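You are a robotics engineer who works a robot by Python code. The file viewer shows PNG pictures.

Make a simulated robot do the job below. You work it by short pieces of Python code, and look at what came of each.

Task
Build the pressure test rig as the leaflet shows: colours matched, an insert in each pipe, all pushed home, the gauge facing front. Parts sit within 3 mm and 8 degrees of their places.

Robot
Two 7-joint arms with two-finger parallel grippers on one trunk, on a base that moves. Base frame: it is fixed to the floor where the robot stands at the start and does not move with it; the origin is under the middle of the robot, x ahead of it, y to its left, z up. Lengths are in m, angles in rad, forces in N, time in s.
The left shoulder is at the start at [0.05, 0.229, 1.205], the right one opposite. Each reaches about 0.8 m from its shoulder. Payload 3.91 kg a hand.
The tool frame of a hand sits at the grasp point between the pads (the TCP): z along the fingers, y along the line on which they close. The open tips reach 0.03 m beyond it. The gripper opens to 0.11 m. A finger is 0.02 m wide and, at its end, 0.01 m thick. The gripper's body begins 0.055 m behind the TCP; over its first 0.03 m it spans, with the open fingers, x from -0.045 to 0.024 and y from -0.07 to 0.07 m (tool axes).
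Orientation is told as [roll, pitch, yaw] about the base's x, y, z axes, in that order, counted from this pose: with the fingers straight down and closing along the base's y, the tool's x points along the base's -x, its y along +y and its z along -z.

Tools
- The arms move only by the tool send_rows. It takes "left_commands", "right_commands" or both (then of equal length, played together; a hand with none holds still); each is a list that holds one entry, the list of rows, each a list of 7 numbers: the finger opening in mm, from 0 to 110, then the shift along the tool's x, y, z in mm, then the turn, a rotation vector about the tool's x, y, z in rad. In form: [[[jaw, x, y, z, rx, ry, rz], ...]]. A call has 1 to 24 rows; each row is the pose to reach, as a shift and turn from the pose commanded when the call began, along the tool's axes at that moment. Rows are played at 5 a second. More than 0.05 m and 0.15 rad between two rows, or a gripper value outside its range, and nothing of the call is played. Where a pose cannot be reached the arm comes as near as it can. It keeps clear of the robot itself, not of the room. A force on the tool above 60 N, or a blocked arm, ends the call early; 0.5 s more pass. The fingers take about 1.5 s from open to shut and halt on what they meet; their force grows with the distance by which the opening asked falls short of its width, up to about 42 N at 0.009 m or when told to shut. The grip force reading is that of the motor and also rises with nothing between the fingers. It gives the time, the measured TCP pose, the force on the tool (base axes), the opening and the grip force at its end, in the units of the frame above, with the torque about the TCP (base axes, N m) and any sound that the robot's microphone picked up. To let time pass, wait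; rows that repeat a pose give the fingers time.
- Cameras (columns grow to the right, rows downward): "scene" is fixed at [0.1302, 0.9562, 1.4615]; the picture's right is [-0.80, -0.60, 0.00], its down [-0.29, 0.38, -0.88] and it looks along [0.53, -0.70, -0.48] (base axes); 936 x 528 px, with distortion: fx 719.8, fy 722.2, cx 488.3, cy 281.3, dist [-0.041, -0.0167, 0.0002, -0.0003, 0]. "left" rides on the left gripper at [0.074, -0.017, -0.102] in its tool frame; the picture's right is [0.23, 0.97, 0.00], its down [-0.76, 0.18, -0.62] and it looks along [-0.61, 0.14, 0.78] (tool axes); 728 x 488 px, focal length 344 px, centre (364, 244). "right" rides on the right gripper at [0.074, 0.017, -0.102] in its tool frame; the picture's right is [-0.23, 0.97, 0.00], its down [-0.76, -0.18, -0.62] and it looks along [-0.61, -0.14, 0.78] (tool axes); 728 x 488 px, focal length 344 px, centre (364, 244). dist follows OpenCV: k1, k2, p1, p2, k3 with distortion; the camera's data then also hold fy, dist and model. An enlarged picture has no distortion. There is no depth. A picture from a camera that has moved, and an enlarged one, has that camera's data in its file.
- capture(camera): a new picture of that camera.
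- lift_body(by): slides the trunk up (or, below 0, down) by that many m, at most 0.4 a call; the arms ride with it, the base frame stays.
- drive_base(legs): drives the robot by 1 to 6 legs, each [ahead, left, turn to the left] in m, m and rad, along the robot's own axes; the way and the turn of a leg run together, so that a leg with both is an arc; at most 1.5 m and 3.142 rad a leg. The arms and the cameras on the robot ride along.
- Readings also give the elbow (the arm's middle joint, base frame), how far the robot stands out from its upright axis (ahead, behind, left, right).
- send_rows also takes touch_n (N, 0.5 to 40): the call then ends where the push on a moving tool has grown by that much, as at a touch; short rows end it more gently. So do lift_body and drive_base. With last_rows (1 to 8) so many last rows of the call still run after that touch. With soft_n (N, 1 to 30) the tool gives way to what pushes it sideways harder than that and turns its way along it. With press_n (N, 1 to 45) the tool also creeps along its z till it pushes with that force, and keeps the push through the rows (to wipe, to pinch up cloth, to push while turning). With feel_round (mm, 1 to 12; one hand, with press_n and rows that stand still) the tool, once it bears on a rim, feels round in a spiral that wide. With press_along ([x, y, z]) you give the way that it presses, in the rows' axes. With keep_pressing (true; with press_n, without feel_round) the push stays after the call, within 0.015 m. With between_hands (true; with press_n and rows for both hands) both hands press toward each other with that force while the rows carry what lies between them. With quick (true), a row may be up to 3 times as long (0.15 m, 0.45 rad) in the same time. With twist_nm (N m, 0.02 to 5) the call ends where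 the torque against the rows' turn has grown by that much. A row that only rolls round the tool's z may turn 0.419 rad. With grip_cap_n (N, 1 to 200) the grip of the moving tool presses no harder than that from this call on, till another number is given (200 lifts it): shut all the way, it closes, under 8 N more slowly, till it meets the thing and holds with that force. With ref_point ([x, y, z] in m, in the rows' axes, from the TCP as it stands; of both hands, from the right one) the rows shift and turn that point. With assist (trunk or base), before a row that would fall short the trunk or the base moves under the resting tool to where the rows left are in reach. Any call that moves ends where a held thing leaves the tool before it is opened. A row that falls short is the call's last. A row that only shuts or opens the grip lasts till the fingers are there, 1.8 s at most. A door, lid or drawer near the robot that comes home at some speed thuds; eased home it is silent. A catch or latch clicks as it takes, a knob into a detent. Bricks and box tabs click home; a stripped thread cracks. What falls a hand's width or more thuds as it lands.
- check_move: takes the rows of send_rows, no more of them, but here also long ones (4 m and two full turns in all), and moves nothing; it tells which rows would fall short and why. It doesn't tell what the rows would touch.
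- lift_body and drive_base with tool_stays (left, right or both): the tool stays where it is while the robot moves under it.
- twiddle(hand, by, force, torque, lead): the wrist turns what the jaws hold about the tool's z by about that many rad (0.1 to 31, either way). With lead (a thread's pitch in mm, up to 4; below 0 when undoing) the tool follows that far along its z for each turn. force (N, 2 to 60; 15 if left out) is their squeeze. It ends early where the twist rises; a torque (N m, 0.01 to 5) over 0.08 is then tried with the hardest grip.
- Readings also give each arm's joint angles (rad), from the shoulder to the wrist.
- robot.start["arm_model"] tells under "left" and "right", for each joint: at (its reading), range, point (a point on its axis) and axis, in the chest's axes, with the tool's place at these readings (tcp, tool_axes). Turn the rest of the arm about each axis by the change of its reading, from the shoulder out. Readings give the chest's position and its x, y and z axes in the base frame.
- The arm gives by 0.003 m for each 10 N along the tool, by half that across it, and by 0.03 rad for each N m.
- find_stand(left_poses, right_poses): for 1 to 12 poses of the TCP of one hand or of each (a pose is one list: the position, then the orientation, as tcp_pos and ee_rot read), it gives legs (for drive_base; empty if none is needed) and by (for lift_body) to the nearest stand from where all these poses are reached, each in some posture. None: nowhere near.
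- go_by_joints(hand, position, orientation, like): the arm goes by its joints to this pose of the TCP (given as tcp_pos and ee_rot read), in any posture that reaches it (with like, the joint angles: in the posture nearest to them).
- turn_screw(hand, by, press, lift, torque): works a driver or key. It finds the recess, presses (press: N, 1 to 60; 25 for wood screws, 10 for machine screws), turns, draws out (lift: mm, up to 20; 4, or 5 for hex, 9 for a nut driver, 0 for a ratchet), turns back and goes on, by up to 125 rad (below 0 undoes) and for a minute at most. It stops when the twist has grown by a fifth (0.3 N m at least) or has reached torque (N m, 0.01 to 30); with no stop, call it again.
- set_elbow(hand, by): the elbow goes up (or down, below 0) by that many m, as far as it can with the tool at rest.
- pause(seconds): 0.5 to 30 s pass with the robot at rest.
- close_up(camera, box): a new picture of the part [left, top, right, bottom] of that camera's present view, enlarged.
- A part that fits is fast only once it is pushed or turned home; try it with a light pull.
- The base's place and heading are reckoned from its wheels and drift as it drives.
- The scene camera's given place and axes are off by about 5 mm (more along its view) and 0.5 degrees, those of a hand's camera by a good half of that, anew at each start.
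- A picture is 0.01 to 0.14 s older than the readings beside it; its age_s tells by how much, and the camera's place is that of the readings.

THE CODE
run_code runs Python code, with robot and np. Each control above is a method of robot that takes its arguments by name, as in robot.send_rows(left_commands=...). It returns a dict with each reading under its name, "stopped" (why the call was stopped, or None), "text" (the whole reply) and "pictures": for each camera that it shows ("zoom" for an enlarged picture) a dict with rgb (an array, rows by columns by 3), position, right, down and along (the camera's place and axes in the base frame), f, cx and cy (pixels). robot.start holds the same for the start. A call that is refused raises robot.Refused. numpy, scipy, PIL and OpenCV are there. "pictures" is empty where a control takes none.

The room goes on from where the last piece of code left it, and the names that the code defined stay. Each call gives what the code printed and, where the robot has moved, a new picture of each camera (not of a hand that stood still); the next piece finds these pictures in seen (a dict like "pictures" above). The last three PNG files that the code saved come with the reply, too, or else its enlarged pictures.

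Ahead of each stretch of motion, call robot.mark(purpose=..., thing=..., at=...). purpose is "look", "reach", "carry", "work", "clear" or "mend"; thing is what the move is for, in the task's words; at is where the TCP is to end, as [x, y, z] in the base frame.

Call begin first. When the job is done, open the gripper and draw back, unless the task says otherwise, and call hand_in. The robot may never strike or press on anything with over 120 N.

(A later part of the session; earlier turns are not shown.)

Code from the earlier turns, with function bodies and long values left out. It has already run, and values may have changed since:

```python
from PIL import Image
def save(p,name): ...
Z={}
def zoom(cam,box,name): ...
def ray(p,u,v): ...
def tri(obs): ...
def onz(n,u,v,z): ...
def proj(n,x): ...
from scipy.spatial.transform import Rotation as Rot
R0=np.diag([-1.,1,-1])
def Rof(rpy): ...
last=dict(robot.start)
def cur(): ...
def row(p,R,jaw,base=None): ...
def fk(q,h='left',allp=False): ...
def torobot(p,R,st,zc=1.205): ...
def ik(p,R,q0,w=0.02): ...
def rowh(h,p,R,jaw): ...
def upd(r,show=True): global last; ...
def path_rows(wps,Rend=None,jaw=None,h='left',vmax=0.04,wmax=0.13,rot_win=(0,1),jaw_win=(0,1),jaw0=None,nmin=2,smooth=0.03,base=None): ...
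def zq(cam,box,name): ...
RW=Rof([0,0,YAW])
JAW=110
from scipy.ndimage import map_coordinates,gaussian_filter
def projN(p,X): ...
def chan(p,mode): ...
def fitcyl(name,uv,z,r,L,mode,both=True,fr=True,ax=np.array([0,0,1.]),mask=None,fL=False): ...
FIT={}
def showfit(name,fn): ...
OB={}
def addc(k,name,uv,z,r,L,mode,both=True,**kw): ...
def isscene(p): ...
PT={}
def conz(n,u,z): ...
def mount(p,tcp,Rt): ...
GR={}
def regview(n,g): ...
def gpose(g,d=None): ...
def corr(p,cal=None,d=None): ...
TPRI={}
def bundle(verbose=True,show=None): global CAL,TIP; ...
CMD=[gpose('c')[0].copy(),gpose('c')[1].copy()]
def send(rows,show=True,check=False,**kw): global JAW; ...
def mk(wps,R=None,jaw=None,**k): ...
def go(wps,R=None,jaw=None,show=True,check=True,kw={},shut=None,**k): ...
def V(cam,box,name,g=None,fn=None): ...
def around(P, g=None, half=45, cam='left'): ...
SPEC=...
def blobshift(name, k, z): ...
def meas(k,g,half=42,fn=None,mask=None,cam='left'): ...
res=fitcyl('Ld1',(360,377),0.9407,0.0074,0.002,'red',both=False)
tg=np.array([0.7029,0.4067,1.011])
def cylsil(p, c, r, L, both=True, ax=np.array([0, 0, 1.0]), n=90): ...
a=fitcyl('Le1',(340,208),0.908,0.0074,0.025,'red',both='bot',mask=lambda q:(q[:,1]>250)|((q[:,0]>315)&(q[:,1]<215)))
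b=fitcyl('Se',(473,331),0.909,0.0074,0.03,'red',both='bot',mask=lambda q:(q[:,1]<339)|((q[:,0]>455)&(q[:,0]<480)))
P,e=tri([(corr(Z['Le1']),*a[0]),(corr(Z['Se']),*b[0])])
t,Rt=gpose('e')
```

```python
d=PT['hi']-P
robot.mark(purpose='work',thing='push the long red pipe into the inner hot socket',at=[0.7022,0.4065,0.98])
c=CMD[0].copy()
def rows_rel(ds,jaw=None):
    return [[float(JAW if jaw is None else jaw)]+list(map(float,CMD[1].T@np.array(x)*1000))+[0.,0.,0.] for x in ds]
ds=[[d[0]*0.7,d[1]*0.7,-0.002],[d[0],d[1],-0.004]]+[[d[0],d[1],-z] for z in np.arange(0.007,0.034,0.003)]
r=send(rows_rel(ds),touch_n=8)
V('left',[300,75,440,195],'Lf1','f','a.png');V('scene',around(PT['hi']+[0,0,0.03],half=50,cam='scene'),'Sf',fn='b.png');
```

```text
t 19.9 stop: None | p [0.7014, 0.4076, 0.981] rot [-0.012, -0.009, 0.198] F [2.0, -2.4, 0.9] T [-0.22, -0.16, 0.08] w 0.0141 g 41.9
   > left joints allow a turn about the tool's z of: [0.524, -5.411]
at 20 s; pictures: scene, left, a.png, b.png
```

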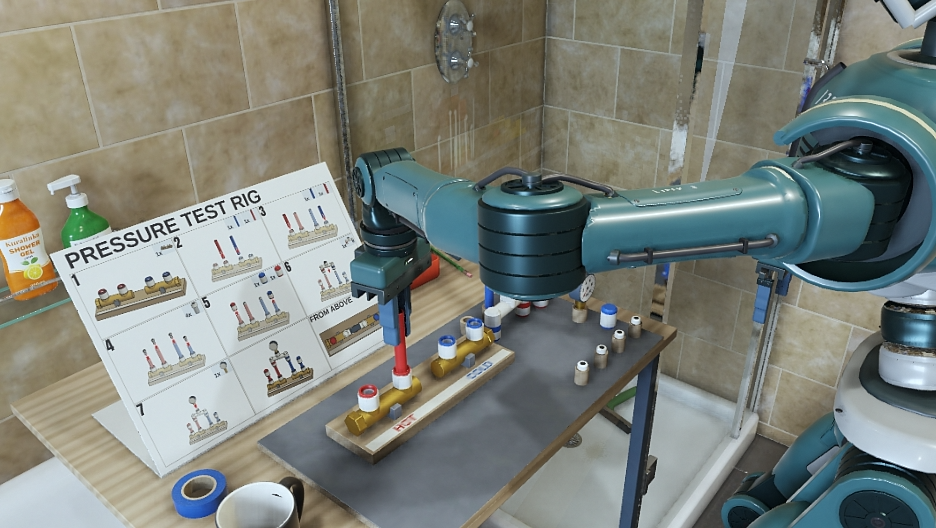

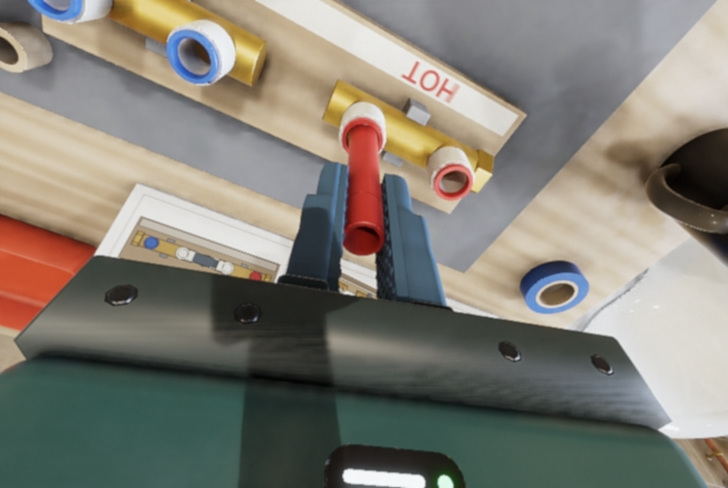

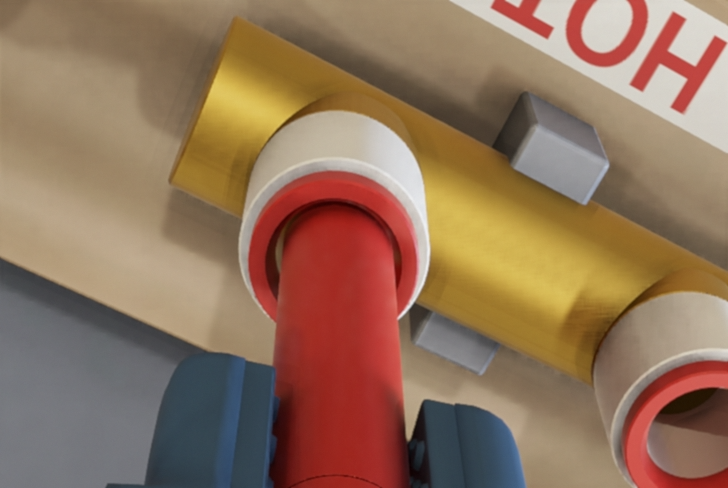

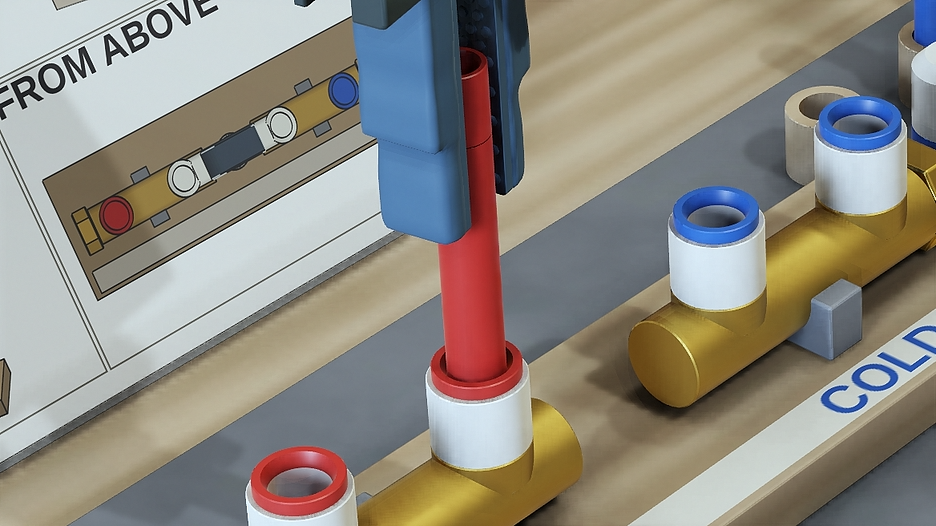

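```python
print(CMD[0])
cprev=CMD[0].copy()
r=send(rows_rel([[0.001,-0.0012,0],[0.0018,-0.0022,0]]+[[0.0018,-0.0022,0]]*6),press_n=25)
print(r['text'])
V('left',[300,75,440,195],'Lg1','g','a.png');V('scene',around(PT['hi']+[0,0,0.03],half=50,cam='scene'),'Sg',fn='b.png');
```

```text
[0.7007 0.4088 0.98  ]
t 21.8 stop: None | p [0.7031, 0.4075, 0.9782] rot [0.0, -0.003, 0.204] F [-2.4, 0.6, 25.3] T [0.02, 0.43, 0.03] w 0.0141 g 42.1
   > left joints allow a turn about the tool's z of: [0.524, -5.411]
   > heard: snap
time_s: 21.8
left_tcp_pos: [0.7031, 0.4075, 0.9782]
left_ee_rot: [0.0, -0.003, 0.204]
left_wrist_force: [-2.4, 0.6, 25.3]
left_mean force: [-2.26, 1.31, 23.97]
left_wrist_torque: [0.02, 0.43, 0.03]
left_width: 0.0141
left_grasp_force: 42.1
left_joint angles: [1.611, 1.005, -1.761, 1.452, -1.529, 1.417, -2.492]
left_elbow: [0.426, 0.5188, 1.2134]
right_tcp_pos: [0.4001, -0.2221, 0.8397]
right_ee_rot: [-0.001, -0.001, 0.0]
right_wrist_force: [0.0, 0.0, 0.8]
right_mean force: [-0.13, 0.02, -0.02]
right_wrist_torque: [0.0, -0.04, 0.0]
right_width: 0.1102
right_grasp_force: 0.0
right_joint angles: [1.038, 1.302, -1.906, 2.461, -2.365, 1.199, -1.799]
right_elbow: [0.3258, -0.4859, 1.1537]
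left joints allow a turn about the tool's z of: [0.524, -5.411]
trunk travel left (down, up): [-0.426, 0.077]
robot x, y, heading: [0.1922, 0.0397, -0.004]
stands out: [0.555, 0.295, 0.542, 0.586]
chest position: [0.1907, 0.0367, 1.2092]
chest axes: [[1.0, -0.0026, 0.0023], [0.0026, 1.0, 0.0014], [-0.0023, -0.0014, 1.0]]
heard: snap
at 22 s; pictures: scene, a.png, b.png
```

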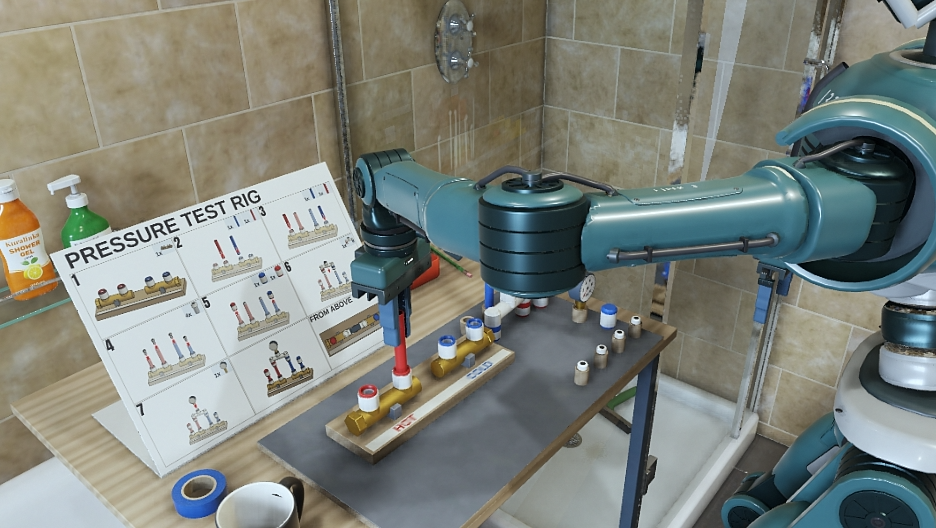

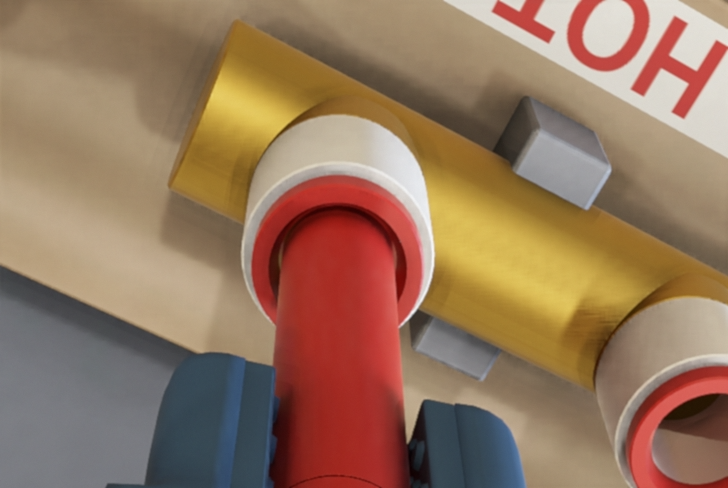

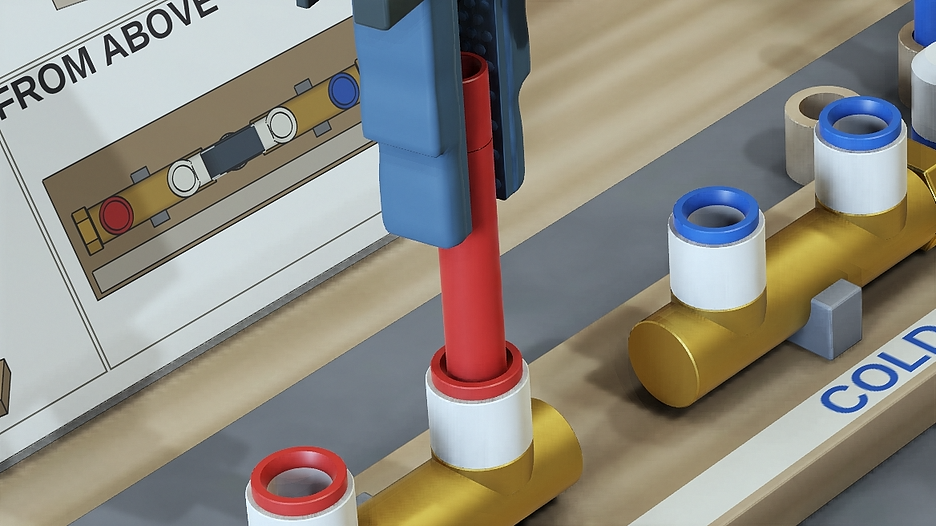

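```python
robot.mark(purpose='work',thing='light pull on the long red pipe',at=[0.7031,0.4075,0.981])
r=send(rows_rel([[0,0,0.001],[0,0,0.002],[0,0,0.002],[0,0,0.002]]))
print(r.get('left_mean force'))
```

```text
t 22.7 stop: None | p [0.7031, 0.4075, 0.9783] rot [-0.002, -0.003, 0.204] F [-1.7, -0.2, 21.6] T [0.08, 0.36, 0.02] w 0.0141 g 42.1
   > left joints allow a turn about the tool's z of: [0.524, -5.411]
[-1.39, 0.49, 21.31]
at 23 s; pictures: scene
```

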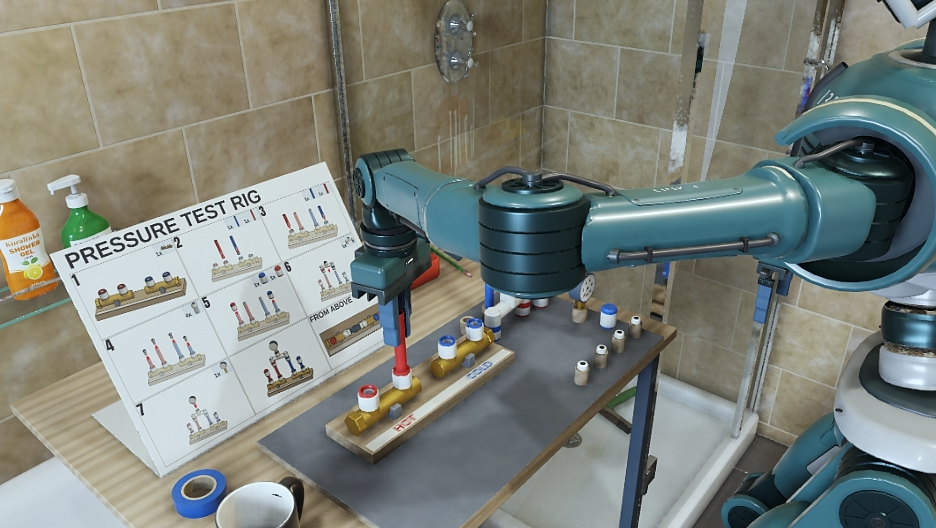

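```python
r=send(rows_rel([[0,0,0.003],[0,0,0.006],[0,0,0.008],[0,0,0.010],[0,0,0.010],[0,0,0.010]]))
print(r.get('left_mean force'),last['chest position'])
V('scene',around(PT['hi']+[0,0,0.03],half=50,cam='scene'),'Sh',fn='b.png');
```

```text
t 24.0 stop: None | p [0.7031, 0.4077, 0.9783] rot [-0.004, -0.004, 0.202] F [1.2, -1.7, 5.4] T [0.01, 0.07, 0.08] w 0.0141 g 41.8
   > left joints allow a turn about the tool's z of: [0.524, -5.411]
[0.3, -0.98, 4.38] [0.1937, 0.0375, 1.208]
at 24 s; pictures: scene, b.png
```

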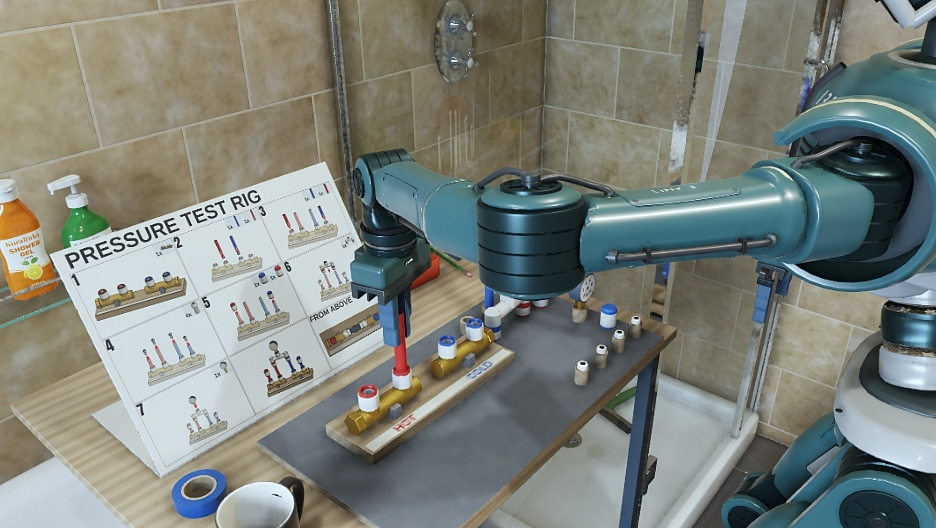

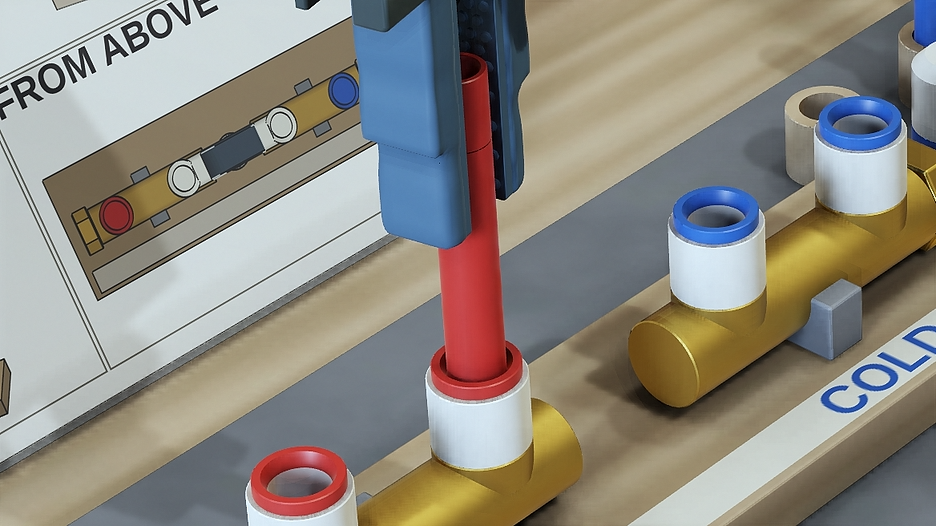

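```python
r=send(rows_rel([[0,0,0.003],[0,0,0.0055],[0,0,0.0055],[0,0,0.0055]]))
print(r.get('left_mean force'),last['chest position'])
V('scene',around(PT['hi']+[0,0,0.03],half=50,cam='scene'),'Sh',fn='b.png');
```

```text
t 24.9 stop: None | p [0.7034, 0.4078, 0.9783] rot [-0.005, 0.0, 0.205] F [-1.2, -2.0, -8.0] T [-0.11, -0.06, 0.12] w 0.0141 g 42.0
   > left joints allow a turn about the tool's z of: [0.524, -5.411]
[0.23, -2.59, -7.98] [0.1937, 0.0385, 1.2077]
at 25 s; pictures: scene, b.png
```

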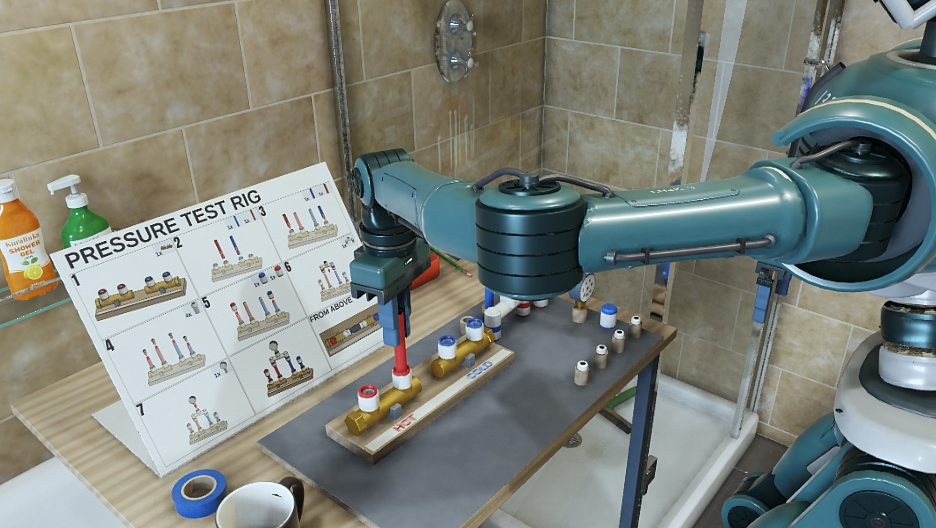

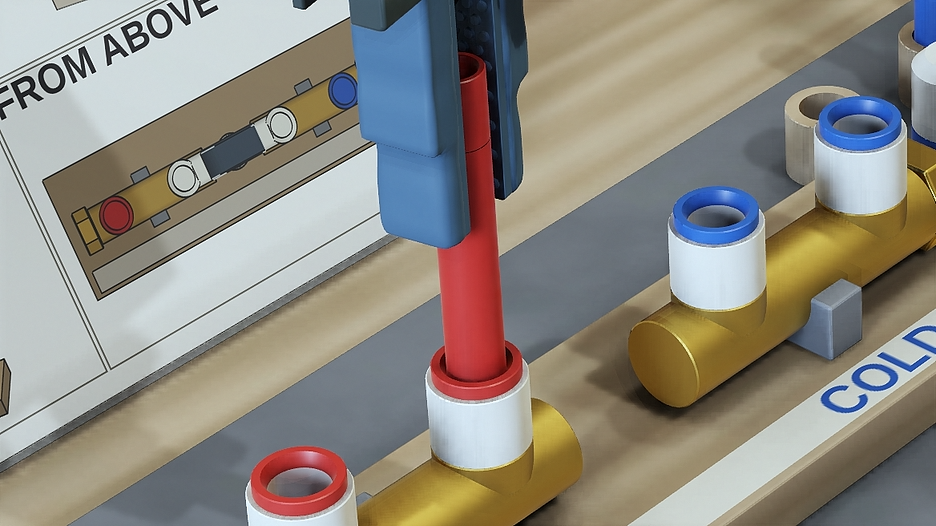

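```python
CMD[0]=np.array([0.7028,0.4078,0.9815]);CMD[1]=GR['c']['R0']*0+RW
def send(rows,show=True,check=False,**kw):
    global JAW
    if check:
        c=robot.check_move(left_commands=[rows])
        if 'every row' not in c['text']: raise RuntimeError(c['text'])
    r=upd(robot.send_rows(left_commands=[rows],**kw),show);JAW=rows[-1][0]
    a=np.array(rows[-1][1:],float)
    CMD[0],CMD[1]=CMD[0]+CMD[1]@a[:3]/1000,CMD[1]@Rot.from_rotvec(a[3:]).as_matrix()
    if r.get('stopped') or kw.get('press_n'): CMD[0][2]=last['left_tcp_pos'][2]-last['left_wrist_force'][2]/1850
    return r
def leave(wps,jaw=32,jaw_end=None,R=None,**k):
    # open where it stands, then one path
    global JAW
    first=[[float(jaw),0.,0.,0.,0.,0.,0.]];JAW=jaw
    rows=first+mk(wps,R,jaw if jaw_end is None else jaw_end,**k)
    assert len(rows)<=24,len(rows)
    return send(rows,check=True)
c=CMD[0].copy();tg=PT['LB']+[0,0,-0.008]
robot.mark(purpose='clear',thing='long red pipe',at=[0.7028,0.4078,1.045])
send([[32.,0,0,0,0,0,0]],show=False)
robot.mark(purpose='reach',thing='long blue pipe',at=list(map(float,tg)))
r=go([c+[0,0,0.075],tg+[0,0,0.085],tg],jaw=32,vmax=0.042,smooth=0.03)
for k in('SR','SB'): meas(k,'i',55)
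V('left',[270,100,460,290],'Li1','i','a.png');
```

```text
t 29.5 stop: None | p [0.756, 0.0357, 0.9344] rot [-0.001, -0.001, 0.205] F [0.4, -0.6, -1.0] T [0.03, 0.01, 0.01] w 0.0324 g 0.0
   > left joints allow a turn about the tool's z of: [0.873, -5.061]
SR L_i_SR [364. 239.] [0.7555 0.0821 0.8996] r 7.55 L 20.00 res 0.17 n 82
SB L_i_SB [364.1 239.7] [0.7566 0.1372 0.8997] r 7.47 L 20.00 res 0.24 n 113
at 30 s; pictures: scene, left, a.png
```

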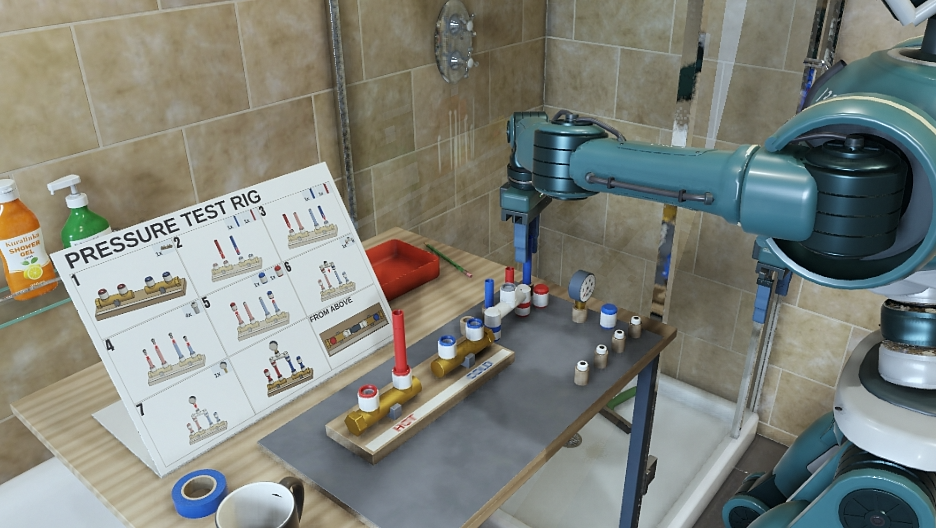

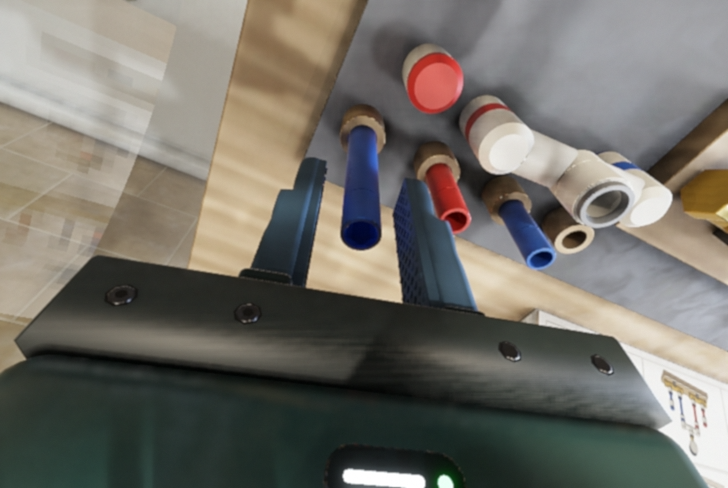

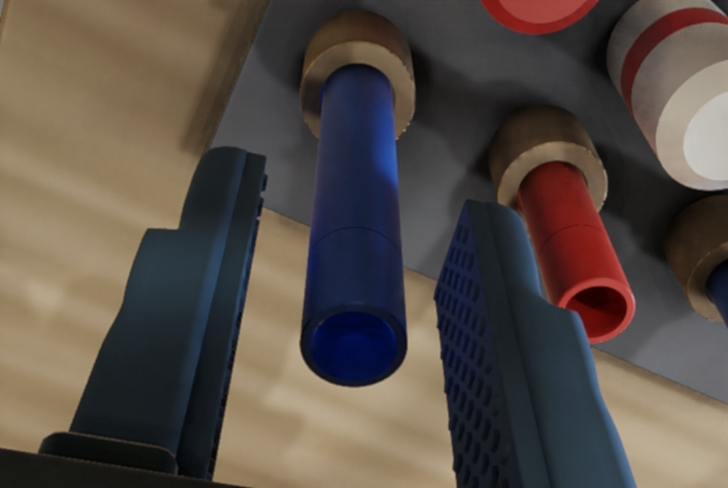

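```python
addc('LB','Li1',(354,345),0.9398,0.0074,0.02,'blue',both=False)
V('left',[385,30,545,185],'Li2','i','a.png');V('left',[530,130,690,240],'Li3','i','b.png')
bundle(show=['LB','SR','SB','ci'])
t,Rt=gpose('i');print('LB in tool',Rt.T@(PT['LB']-t),'cmd',CMD[0],Rot.from_matrix(Rt@R0.T).as_euler('xyz'))
```

```text
LB Li1 [353.7 345.5] [0.7544 0.032  0.9398] r 7.37 L 20.00 res 0.25 n 130
   res brB Lb1 [-1.01 -0.58]
   res brB Lc3 [0.88 0.49]
   res rc sBr [0.45 0.17]
   res rc Lb3 [-0.01  0.46]
cal [-0.42  1.26 -0.24  0.72 -0.89 -0.22  8.61  1.76 -0.09 -1.53  0.14  7.18] tip [0.009 0.001 0.032] cost 9.6
   c [0.7491 0.1947 0.9992] read [0.75   0.1949 0.9993] cam [0.7483 0.1942 1.    ] [-0.03  0.12 -0.45  0.05  0.05 -0.39]
   d [0.7609 0.194  0.9308] read [0.7611 0.1936 0.931 ] cam [0.7613 0.195  0.9317] [-0.36 -0.33 -0.61 -0.3  -0.09 -0.04]
   e [0.7044 0.4044 1.0089] read [0.704  0.4044 1.0079] cam [0.7037 0.4036 1.009 ] [ 0.52  0.37  0.49  0.19 -0.18 -0.11]
   i [0.7565 0.0351 0.935 ] read [0.756  0.0357 0.9344] cam [0.7564 0.0343 0.935 ] [ 0.24  0.08  0.26 -0.2   0.12  0.26]
ci [0.697  0.316  0.9019] 6
LB [0.7552 0.0343 0.9393] 3
SR [0.756  0.0845 0.8994] 5
SB [0.757  0.1397 0.8995] 4
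held LRtop [ 0.003   0.0001 -0.0096]
LB in tool [ 0.0014 -0.0005 -0.0044] cmd [0.7553 0.0345 0.9316] [-0.0022 -0.0008  0.2055]
at 30 s; pictures: a.png, b.png
```

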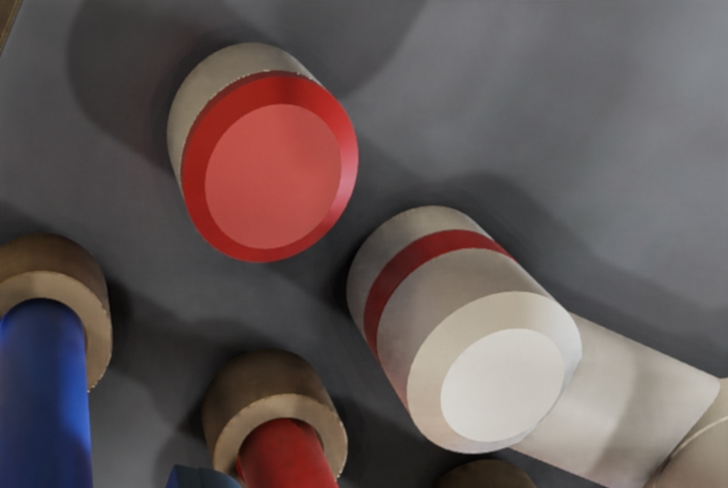

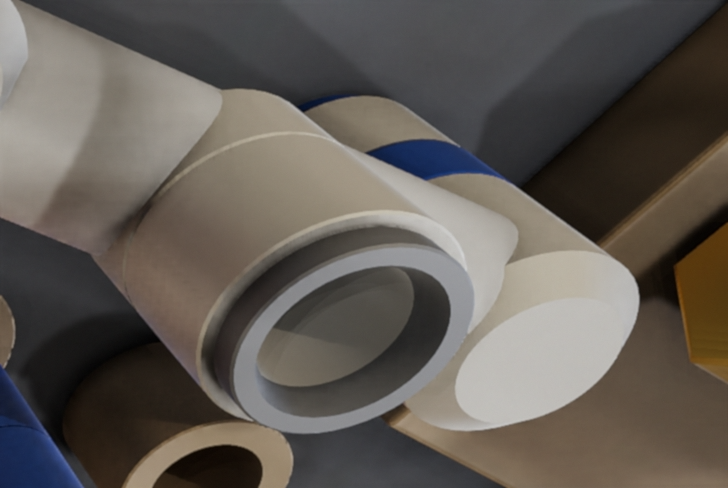

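```python
OB['rc']['Li2']=np.array([272.5,177.]);OB['brR']['Li2']=np.array([502,386.]);OB['brB']['Li3']=np.array([536,360.])
CMD[0]+=np.array([0.0006,0.0004,0.0028])
r=send([[0.,0,-0.3,0,0,0,0]])
tg=np.array([0.6984,0.3163,1.0145])
robot.mark(purpose='carry',thing='long blue pipe to the inner cold socket',at=[0.6984,0.3163,0.985])
r=go([CMD[0]+[0,0,0.125],tg+[0,0,0.05],tg],vmax=0.035,smooth=0.035)
print(CMD[0])
V('left',[300,75,440,195],'Lj1','j','a.png');V('scene',around(PT['ci']+[0,0,0.03],half=50,cam='scene'),'Sj',fn='b.png');
```

```text
t 30.3 stop: None | p [0.7557, 0.0356, 0.9343] rot [-0.002, -0.002, 0.204] F [0.1, -0.9, -0.3] T [0.0, -0.01, 0.0] w 0.0142 g 41.9
   > left joints allow a turn about the tool's z of: [0.873, -5.061]
t 33.9 stop: None | p [0.6967, 0.3161, 1.0125] rot [0.001, -0.005, 0.203] F [1.8, 1.7, 1.5] T [0.09, -0.1, 0.01] w 0.0142 g 42.3
   > left joints allow a turn about the tool's z of: [0.698, -5.236]
[0.6984 0.3163 1.0145]
at 34 s; pictures: scene, left, a.png, b.png
```

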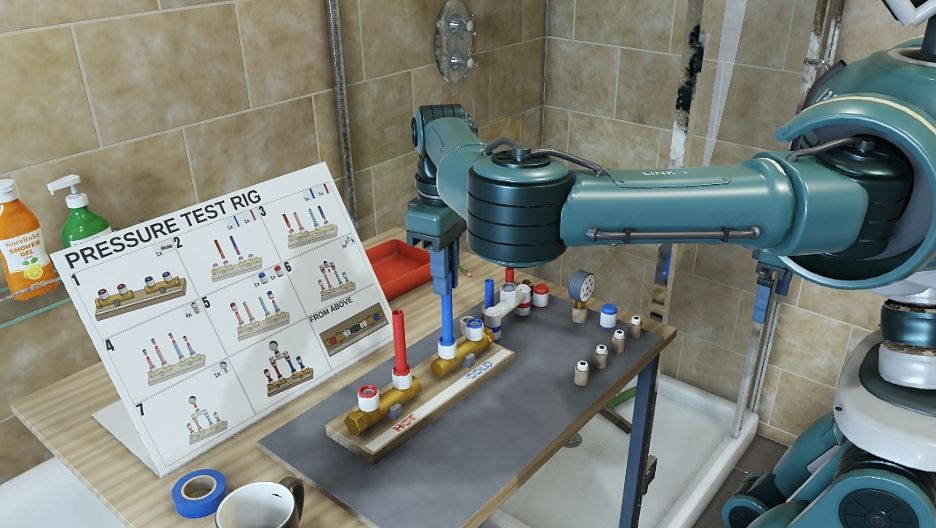

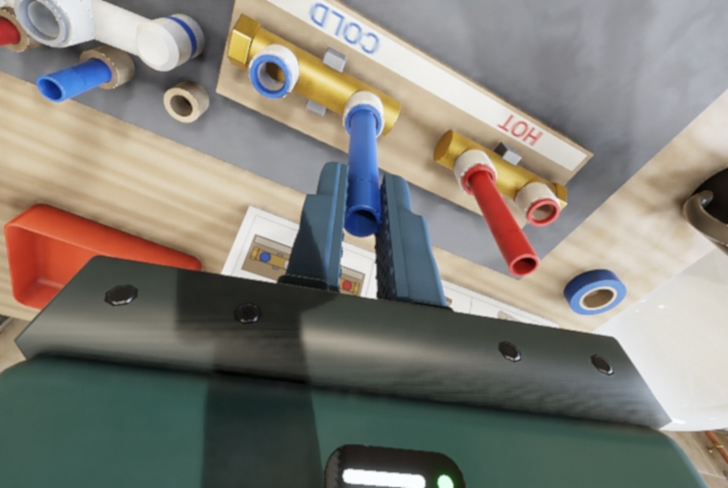

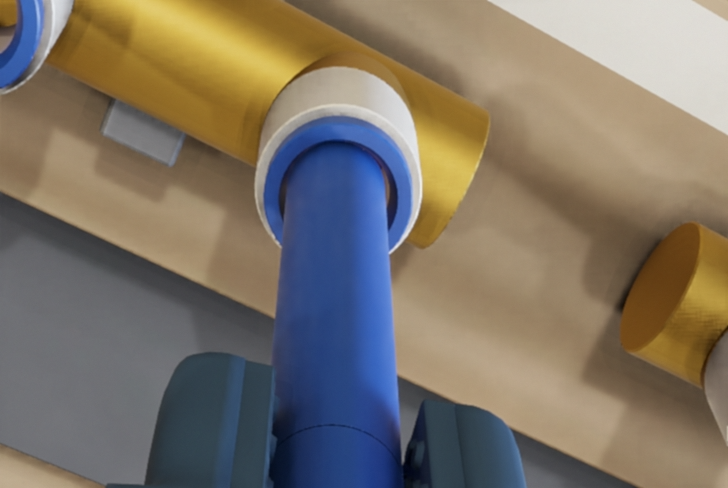

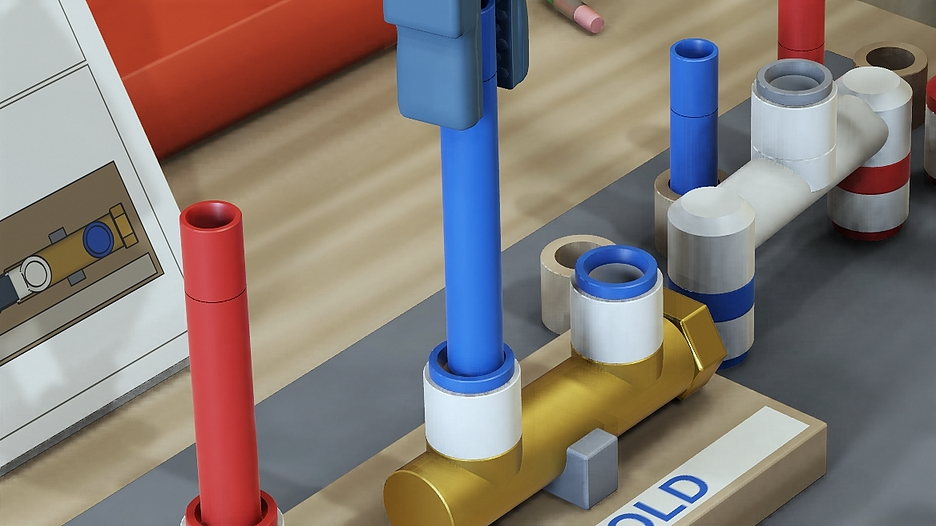

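```python
for k in('co','ho','SB'): meas(k,'j',45)
SPEC['pHI']=(0.0074,0.02,'red',False);PT['pHI']=PT['hi']+[0,0,0.0875]
meas('pHI','j',45);addc('pHI','Sj',(211,216),PT['pHI'][2],0.0074,0.02,'red',both=False)
bundle(show=['ci','pHI','hi','rc','brR','brB'])
t,Rt=gpose('j');print(Rot.from_matrix(Rt@R0.T).as_euler('xyz'))
V('left',[320,150,410,250],'Lj2','j')
a=fitcyl('Lj2',(358,335),1.011,0.0074,0.002,'blue',both=False);print(a);showfit('Lj2','a.png')
def fitaxis(name,A,B,r,mode):
    # side edges of a pipe between world points A and B: returns image points of its axis near A and B
    p=Z[name];pc=corr(p);I=gaussian_filter(chan(p,mode),0.8);out=[]
    ts=np.linspace(0,1,25)
    for s in ts:
        P=A+(B-A)*s;u=projN(pc,P);dirv=projN(pc,P+(B-A)*0.01)-u;dirv/=np.linalg.norm(dirv);nn=np.array([dirv[1],-dirv[0]])
        rp=r*p['f']/((P-pc['position'])@pc['along']);e=[]
        for sg in(-1,1):
            ss=np.arange(rp*0.55,rp*1.5,0.25);pts=u+sg*ss[:,None]*nn
            pr=map_coordinates(I,[pts[:,1]-0.5,pts[:,0]-0.5],order=1);e.append(sg*ss[np.argmax(-np.gradient(pr))])
        out.append([(e[0]+e[1])/2/rp*r,(e[1]-e[0])/2/rp*r])
    out=np.array(out);k=np.polyfit(ts,out[:,0],1)
    return np.polyval(k,[0,1])*1e3,np.median(out[:,1])*1e3,nn
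print('scene',fitaxis('Sj',PT['ci']+[0,0,0.012],PT['ci']+[0,0,0.06],0.0075,'blue'))
print('hand',fitaxis('Lj1',PT['ci']+[0,0,0.035],PT['ci']+[0,0,0.07],0.0075,'blue'))
```

```text
co L_j_co [370.4 242.4] [0.6946 0.255  0.9019] r 11.37 L 3.23 res 0.24 n 220
ho L_j_ho [362.8 242.6] [0.7008 0.4637 0.9019] r 11.36 L 3.52 res 0.24 n 220
SB L_j_SB [276.7 240.9] [0.7558 0.1395 0.8995] r 7.43 L 20.00 res 0.24 n 114
pHI L_j_pHI [356.1 229.3] [0.6981 0.4019 0.9894] r 7.35 L 20.00 res 0.23 n 118
pHI Sj [210.5 216.4] [0.6912 0.4048 0.9894] r 7.41 L 20.00 res 0.25 n 130
   res brB sBr [-0.12  0.39]
   res brB Lb1 [-1.22 -0.77]
   res brB Lc3 [0.48 0.48]
   res brB Li3 [0.2  0.37]
   res rc sBr [0.53 0.3 ]
   res rc Lb3 [-0.13  0.39]
cal [-0.43  1.31 -0.23  1.07 -0.89 -0.17  8.68  1.75 -0.38 -1.84 -2.02  6.84] tip [0.009 0.001 0.032] cost 12.1
   d [0.7609 0.194  0.9306] read [0.7611 0.1936 0.931 ] cam [0.7613 0.195  0.9317] [-0.36 -0.32 -0.76 -0.32 -0.11 -0.18]
   e [0.7044 0.4045 1.0087] read [0.704  0.4044 1.0079] cam [0.7037 0.4036 1.009 ] [ 0.56  0.43  0.29  0.28 -0.19 -0.32]
   i [0.7565 0.0352 0.9348] read [0.756  0.0357 0.9344] cam [0.7564 0.0343 0.935 ] [0.23 0.22 0.1  0.02 0.07 0.1 ]
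   j [0.6969 0.3153 1.0133] read [0.6967 0.3161 1.0125] cam [0.697  0.315  1.0124] [ 0.02 -0.3   0.83 -0.53  0.08  0.81]
ci [0.697  0.316  0.9017] 6
hi [0.6996 0.406  0.9016] 4
brB [0.7156 0.1858 0.8815] 4
rc [0.7124 0.0526 0.8655] 3
brR [0.7206 0.0955 0.8814] 3
pHI [0.6997 0.4058 0.9879] 2
held LRtop [ 0.0031  0.0001 -0.0097]
[ 0.001  -0.0051  0.2048]
(array([355.1123, 341.0758]), array([0.6928, 0.3126, 1.011 ]), np.float64(0.007312662661418938), np.float64(0.001999999997422201), 0.6729002826080763, 68)
scene (array([-1.2073, -1.3543]), np.float64(7.450014301053247), array([-0.9994,  0.0332]))
hand (array([-0.5454, -0.397 ]), np.float64(7.601272047617325), array([1.    , 0.0052]))
at 34 s; pictures: a.png
```

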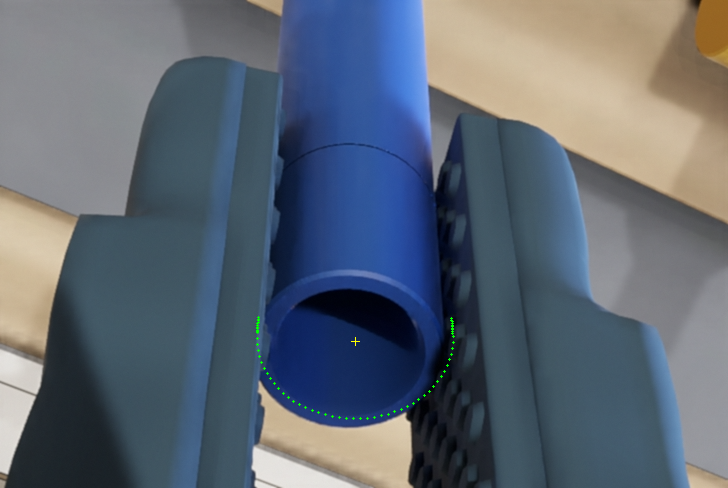

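```python
def press(lat=(0,0),n=9,F=22,**kw):
    l=[lat[0],lat[1],0]
    return send(rows_rel([l]*n),press_n=F,**kw)
def pull(Fp=4.5):
    dz=(last['left_wrist_force'][2]+Fp)/1880
    r=send(rows_rel([[0,0,dz*0.4],[0,0,dz*0.8],[0,0,dz],[0,0,dz],[0,0,dz]]));print('mean',r.get('left_mean force'))
    CMD[0][2]=last['left_tcp_pos'][2]-last['left_wrist_force'][2]/2500
    return r
robot.mark(purpose='work',thing='push the long blue pipe into the inner cold socket',at=[0.6988,0.3165,0.992])
r=press((0.0008,0.0005),10)
if 'snap' in r['text']:
    robot.mark(purpose='work',thing='light pull on the long blue pipe',at=[0.6988,0.3165,0.994])
    pull()
V('scene',around(PT['ci']+[0,0,0.045],half=55,cam='scene'),'Sk',fn='b.png');
```

```text
t 36.1 stop: None | p [0.6972, 0.3159, 0.9918] rot [0.0, -0.004, 0.208] F [0.2, 4.4, 21.0] T [0.19, 0.24, 0.07] w 0.0142 g 42.0
   > left joints allow a turn about the tool's z of: [0.698, -5.236]
   > heard: snap
t 37.2 stop: None | p [0.6972, 0.3161, 0.9919] rot [-0.003, -0.005, 0.207] F [2.9, 1.8, -3.5] T [0.06, -0.19, 0.03] w 0.0142 g 42.1
   > left joints allow a turn about the tool's z of: [0.698, -5.236]
mean [2.68, 1.26, -2.98]
at 37 s; pictures: scene, left, b.png
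```

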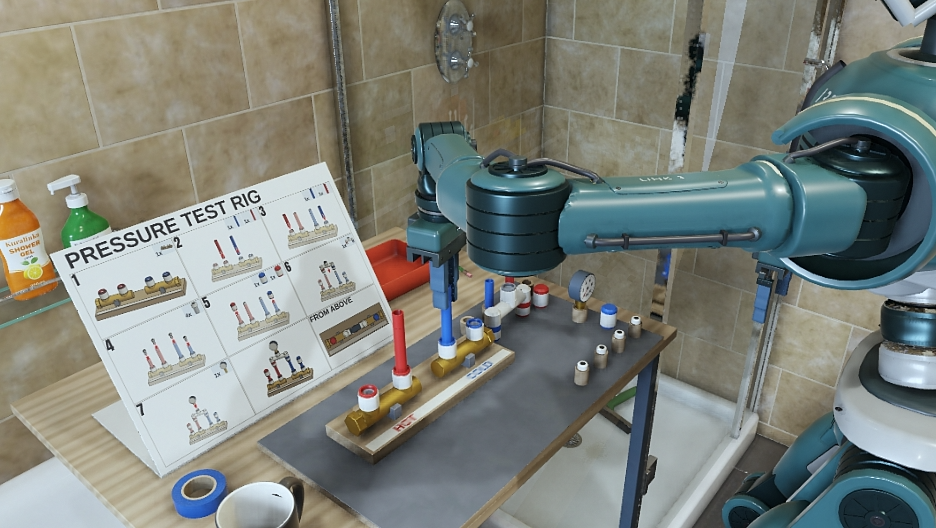

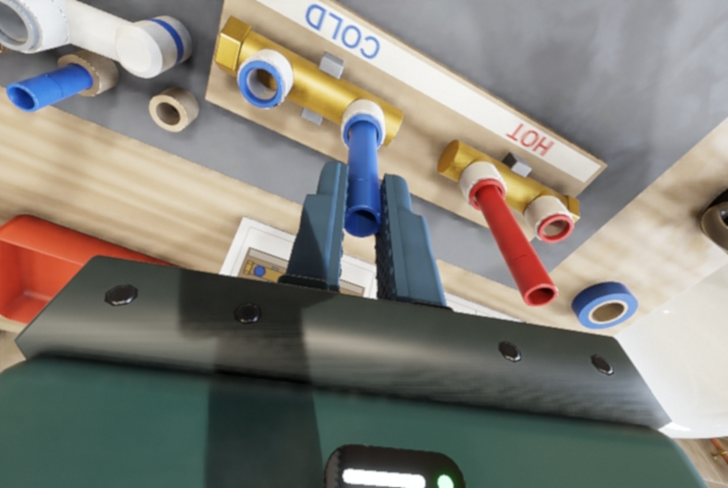

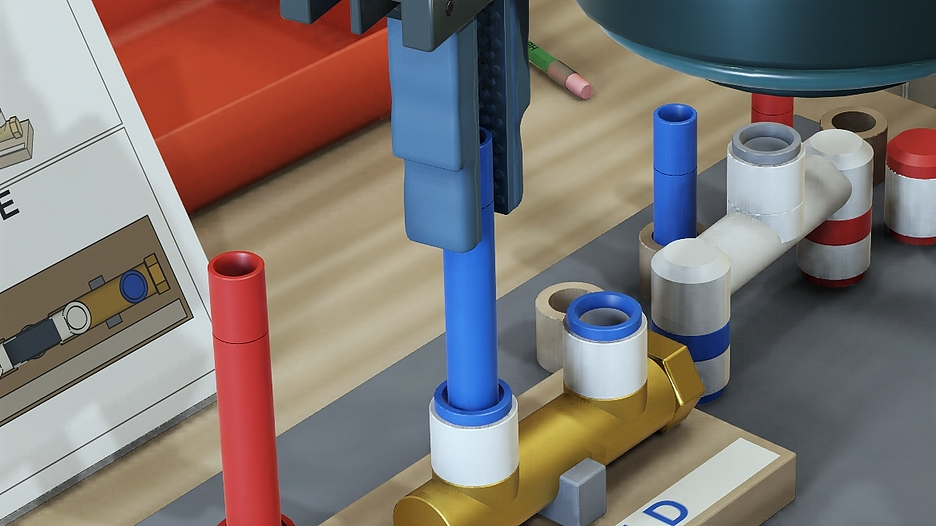

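```python
def mk(wps,R=None,jaw=None,vmax=0.042,smooth=0.03,s0=(0.012,0.0),s1=(0.008,0.0),rot_win=(0,1),jaw_win=(0,1),wmax=0.14,rv=None,acc=0.55):
    p0,Rc=CMD;P=np.array([p0]+[np.array(w,float) for w in wps]);pts=[P[0]]
    sm=np.broadcast_to(smooth,(max(len(P)-2,1),))
    for i in range(1,len(P)-1):
        a,b,c=P[i-1],P[i],P[i+1];la,lc=np.linalg.norm(b-a),np.linalg.norm(c-b);d=min(sm[i-1],la*0.8,lc*0.5 if i<len(P)-2 else lc*0.8)
        s,e=b+(a-b)/la*d,b+(c-b)/lc*d
        for t in np.linspace(0,1,10): pts.append((1-t)**2*s+2*t*(1-t)*b+t*t*e)
    pts.append(P[-1]);pts=np.array(pts);L=np.r_[0,np.cumsum(np.linalg.norm(np.diff(pts,axis=0),axis=1)+1e-9)];T=L[-1]
    if rv is None: rv=Rot.from_matrix(Rc.T@(RW if R is None else R)).as_rotvec()
    ss=np.linspace(0,T,600);ang=np.linalg.norm(rv)
    v=np.minimum(vmax,np.minimum(s0[0]+acc*np.maximum(0,ss-s0[1]),s1[0]+acc*np.maximum(0,T-s1[1]-ss)))
    inrot=(ss>=rot_win[0]*T)&(ss<=rot_win[1]*T)
    if ang>1e-3: v=np.where(inrot,np.minimum(v,wmax/ang*(rot_win[1]-rot_win[0])*T),v)
    tt=np.r_[0,np.cumsum(np.diff(ss)/v[1:])];n=int(np.ceil(tt[-1]));s=np.interp(np.arange(1,n+1)/n*tt[-1],tt,ss)
    pp=np.array([np.interp(s,L,pts[:,k]) for k in range(3)]).T
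    sr=np.clip((s/T-rot_win[0])/(rot_win[1]-rot_win[0]),0,1);sj=np.clip((s/T-jaw_win[0])/(jaw_win[1]-jaw_win[0]),0,1)
    jaw=JAW if jaw is None else jaw
    return [[float(JAW+(jaw-JAW)*sj[i])]+list(map(float,Rc.T@(pp[i]-p0)*1000))+list(map(float,rv*sr[i])) for i in range(n)]
def rebase(rows,k):
    a=np.array(rows[k-1][1:]);Ra=Rot.from_rotvec(a[3:]).as_matrix()
    return [[r_[0]]+list(map(float,Ra.T@(np.array(r_[1:4])-a[:3])))+list(map(float,Rot.from_matrix(Ra.T@Rot.from_rotvec(r_[4:]).as_matrix()).as_rotvec())) for r_ in rows[k:]]
def go(wps,R=None,jaw=None,show=True,kw={},shut=None,**k):
    rows=mk(wps,R,jaw,**k)
    if shut is not None: rows.append([float(shut)]+rows[-1][1:])
    if len(rows)>24:
        c=robot.check_move(left_commands=[rows[1::2][-23:]+rows[-1:]])
        if 'every row' not in c['text']: raise RuntimeError(c['text'])
        k_=len(rows)//2;r=send(rows[:k_],show)
        if r.get('stopped'): return r
        rows=rebase(rows,k_)
    return send(rows,show,True,**kw)
def release(thing,jaw=32,up=0.05):
    robot.mark(purpose='clear',thing=thing,at=list(map(float,CMD[0]+[0,0,up])))
    return send([[float(jaw),0,0,0,0,0,0]],show=False)
CMD[0]=np.array([0.6972,0.3158,0.9935])
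c=CMD[0].copy();tg=PT['SB']+[0,0,0.001]
release('long blue pipe')
robot.mark(purpose='reach',thing='short blue pipe',at=list(map(float,tg)))
r=go([c+[0,0,0.06],tg+[0,0,0.09],tg],jaw=30,smooth=[0.02,0.035])
meas('SR','l',55);meas('SB','l',55,fn='a.png')
bundle(show=['SR','SB']);t,Rt=gpose('l');print('in tool',Rt.T@(PT['SB']-t),'cmd',CMD[0])
```

```text
t 41.0 stop: None | p [0.7552, 0.1381, 0.9033] rot [-0.007, -0.002, 0.2] F [-0.3, -0.1, 0.4] T [0.0, 0.0, -0.02] w 0.0304 g 0.0
   > left joints allow a turn about the tool's z of: [0.873, -5.061]
SR L_l_SR [365.4 240.1] [0.7554 0.0831 0.8993] r 7.46 L 20.00 res 0.21 n 129
SB L_l_SB [364.9 239.5] [0.7563 0.138  0.8995] r 7.40 L 20.00 res 0.22 n 114
   res brB sBr [-0.12  0.4 ]
   res brB Lb1 [-1.22 -0.77]
   res brB Lc3 [0.47 0.48]
   res brB Li3 [0.2  0.37]
   res rc sBr [0.53 0.3 ]
   res rc Lb3 [-0.13  0.39]
cal [-0.45  1.3  -0.25  0.97 -0.54 -0.15  8.59  1.77 -0.42 -1.79 -1.6   6.84] tip [0.009 0.001 0.032] cost 12.3
   e [0.7044 0.4045 1.0087] read [0.704  0.4044 1.0079] cam [0.7037 0.4036 1.009 ] [ 0.54  0.43  0.25  0.28 -0.19 -0.32]
   i [0.7564 0.0352 0.9347] read [0.756  0.0357 0.9344] cam [0.7564 0.0343 0.935 ] [ 0.18  0.2   0.02 -0.02  0.07  0.13]
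   j [0.6969 0.3153 1.0132] read [0.6967 0.3161 1.0125] cam [0.697  0.315  1.0124] [ 0.01 -0.3   0.78 -0.52  0.11  0.81]
   l [0.7555 0.1379 0.9036] read [0.7552 0.1381 0.9033] cam [0.7556 0.1376 0.9034] [ 0.14  0.01  0.25  0.06 -0.   -0.1 ]
SR [0.7559 0.0845 0.8993] 6
SB [0.7569 0.1397 0.8994] 6
held LRtop [ 0.0031  0.0001 -0.0097]
in tool [-0.0017  0.0015  0.0042] cmd [0.757  0.1397 0.9005]
at 41 s; pictures: scene, left, a.png
```

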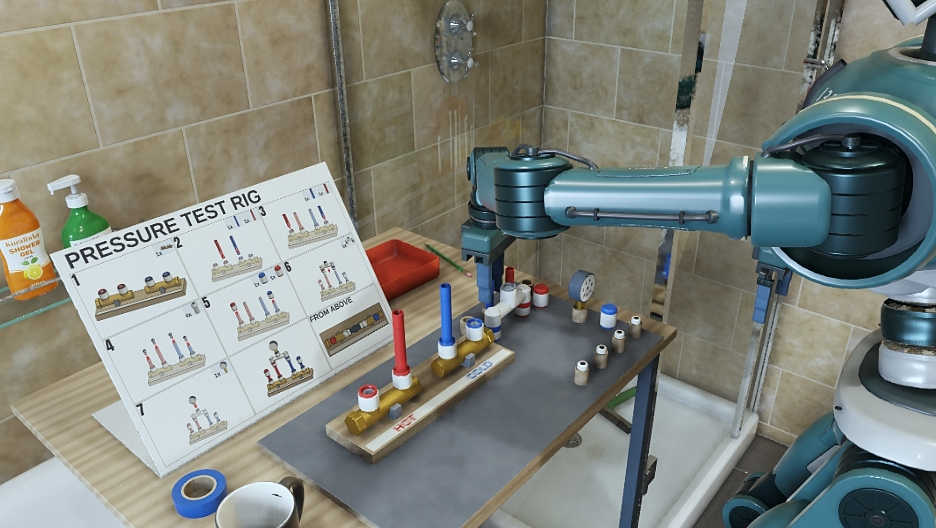

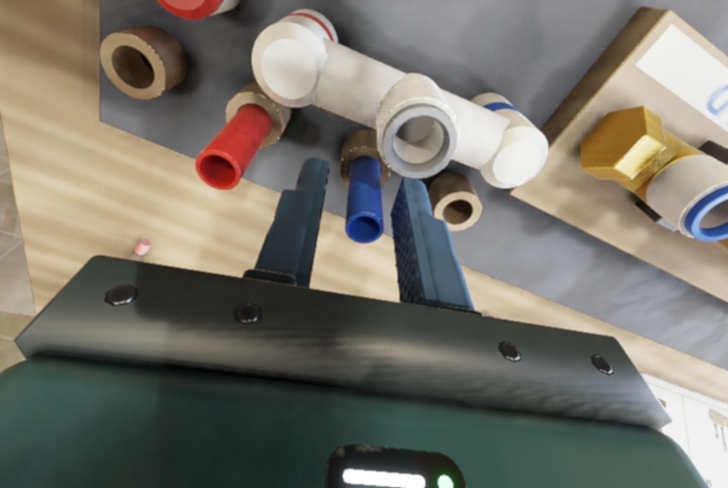

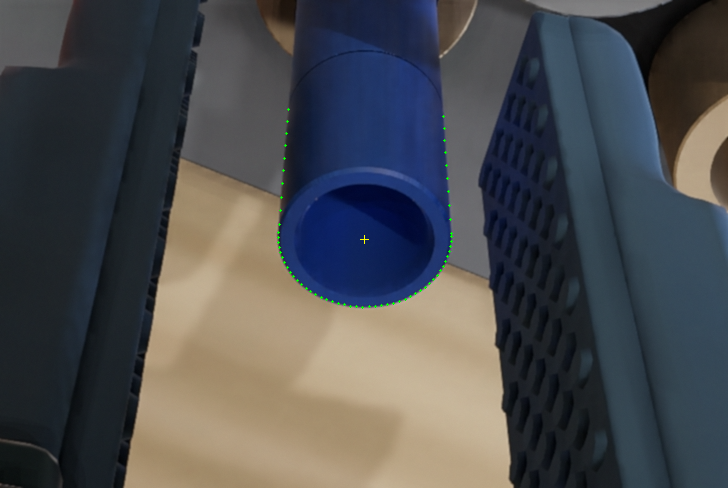

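```python
V('left',[350,60,560,200],'Ll2','l');V('left',[230,0,400,120],'Ll3','l')
CMD[0]=gpose('l')[0].copy()
tg=PT['SB']+[0,0,0.0005]
d=tg-CMD[0]
rows=rows_rel([d],26)+rows_rel([d],0)
r=send(rows)
V('left',[320,150,410,250],'Lm1','m')
tg=PT['co']+[0,0,0.0705+0.008]
robot.mark(purpose='carry',thing='short blue pipe to the outer cold socket',at=list(map(float,PT['co']+[0,0,0.047])))
r=go([CMD[0]+[0,0,0.115],tg+[0,0,0.04],tg],vmax=0.035,smooth=0.025,s0=(0.009,0.018))
print(CMD[0])
V('left',[300,75,440,195],'Ln1','n','a.png');V('scene',around(PT['co']+[0,0,0.03],half=50,cam='scene'),'Sn',fn='b.png');
V('left',[320,150,410,250],'Ln2','n')
Image.fromarray(np.hstack([Z['Lm1']['rgb'],Z['Ln2']['rgb']]).astype(np.uint8)).save('c.png')
```

```text
t 41.7 stop: None | p [0.7557, 0.1402, 0.9001] rot [-0.007, -0.004, 0.202] F [0.4, -0.2, 0.8] T [0.01, 0.02, -0.01] w 0.0141 g 42.2
   > left joints allow a turn about the tool's z of: [0.873, -5.061]
t 44.5 stop: None | p [0.6952, 0.2564, 0.9783] rot [0.0, -0.004, 0.201] F [0.0, 0.4, -0.1] T [0.01, -0.01, 0.03] w 0.0141 g 41.7
   > left joints allow a turn about the tool's z of: [0.873, -5.061]
[0.6953 0.2561 0.9801]
at 44 s; pictures: scene, left, a.png, b.png, c.png
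```

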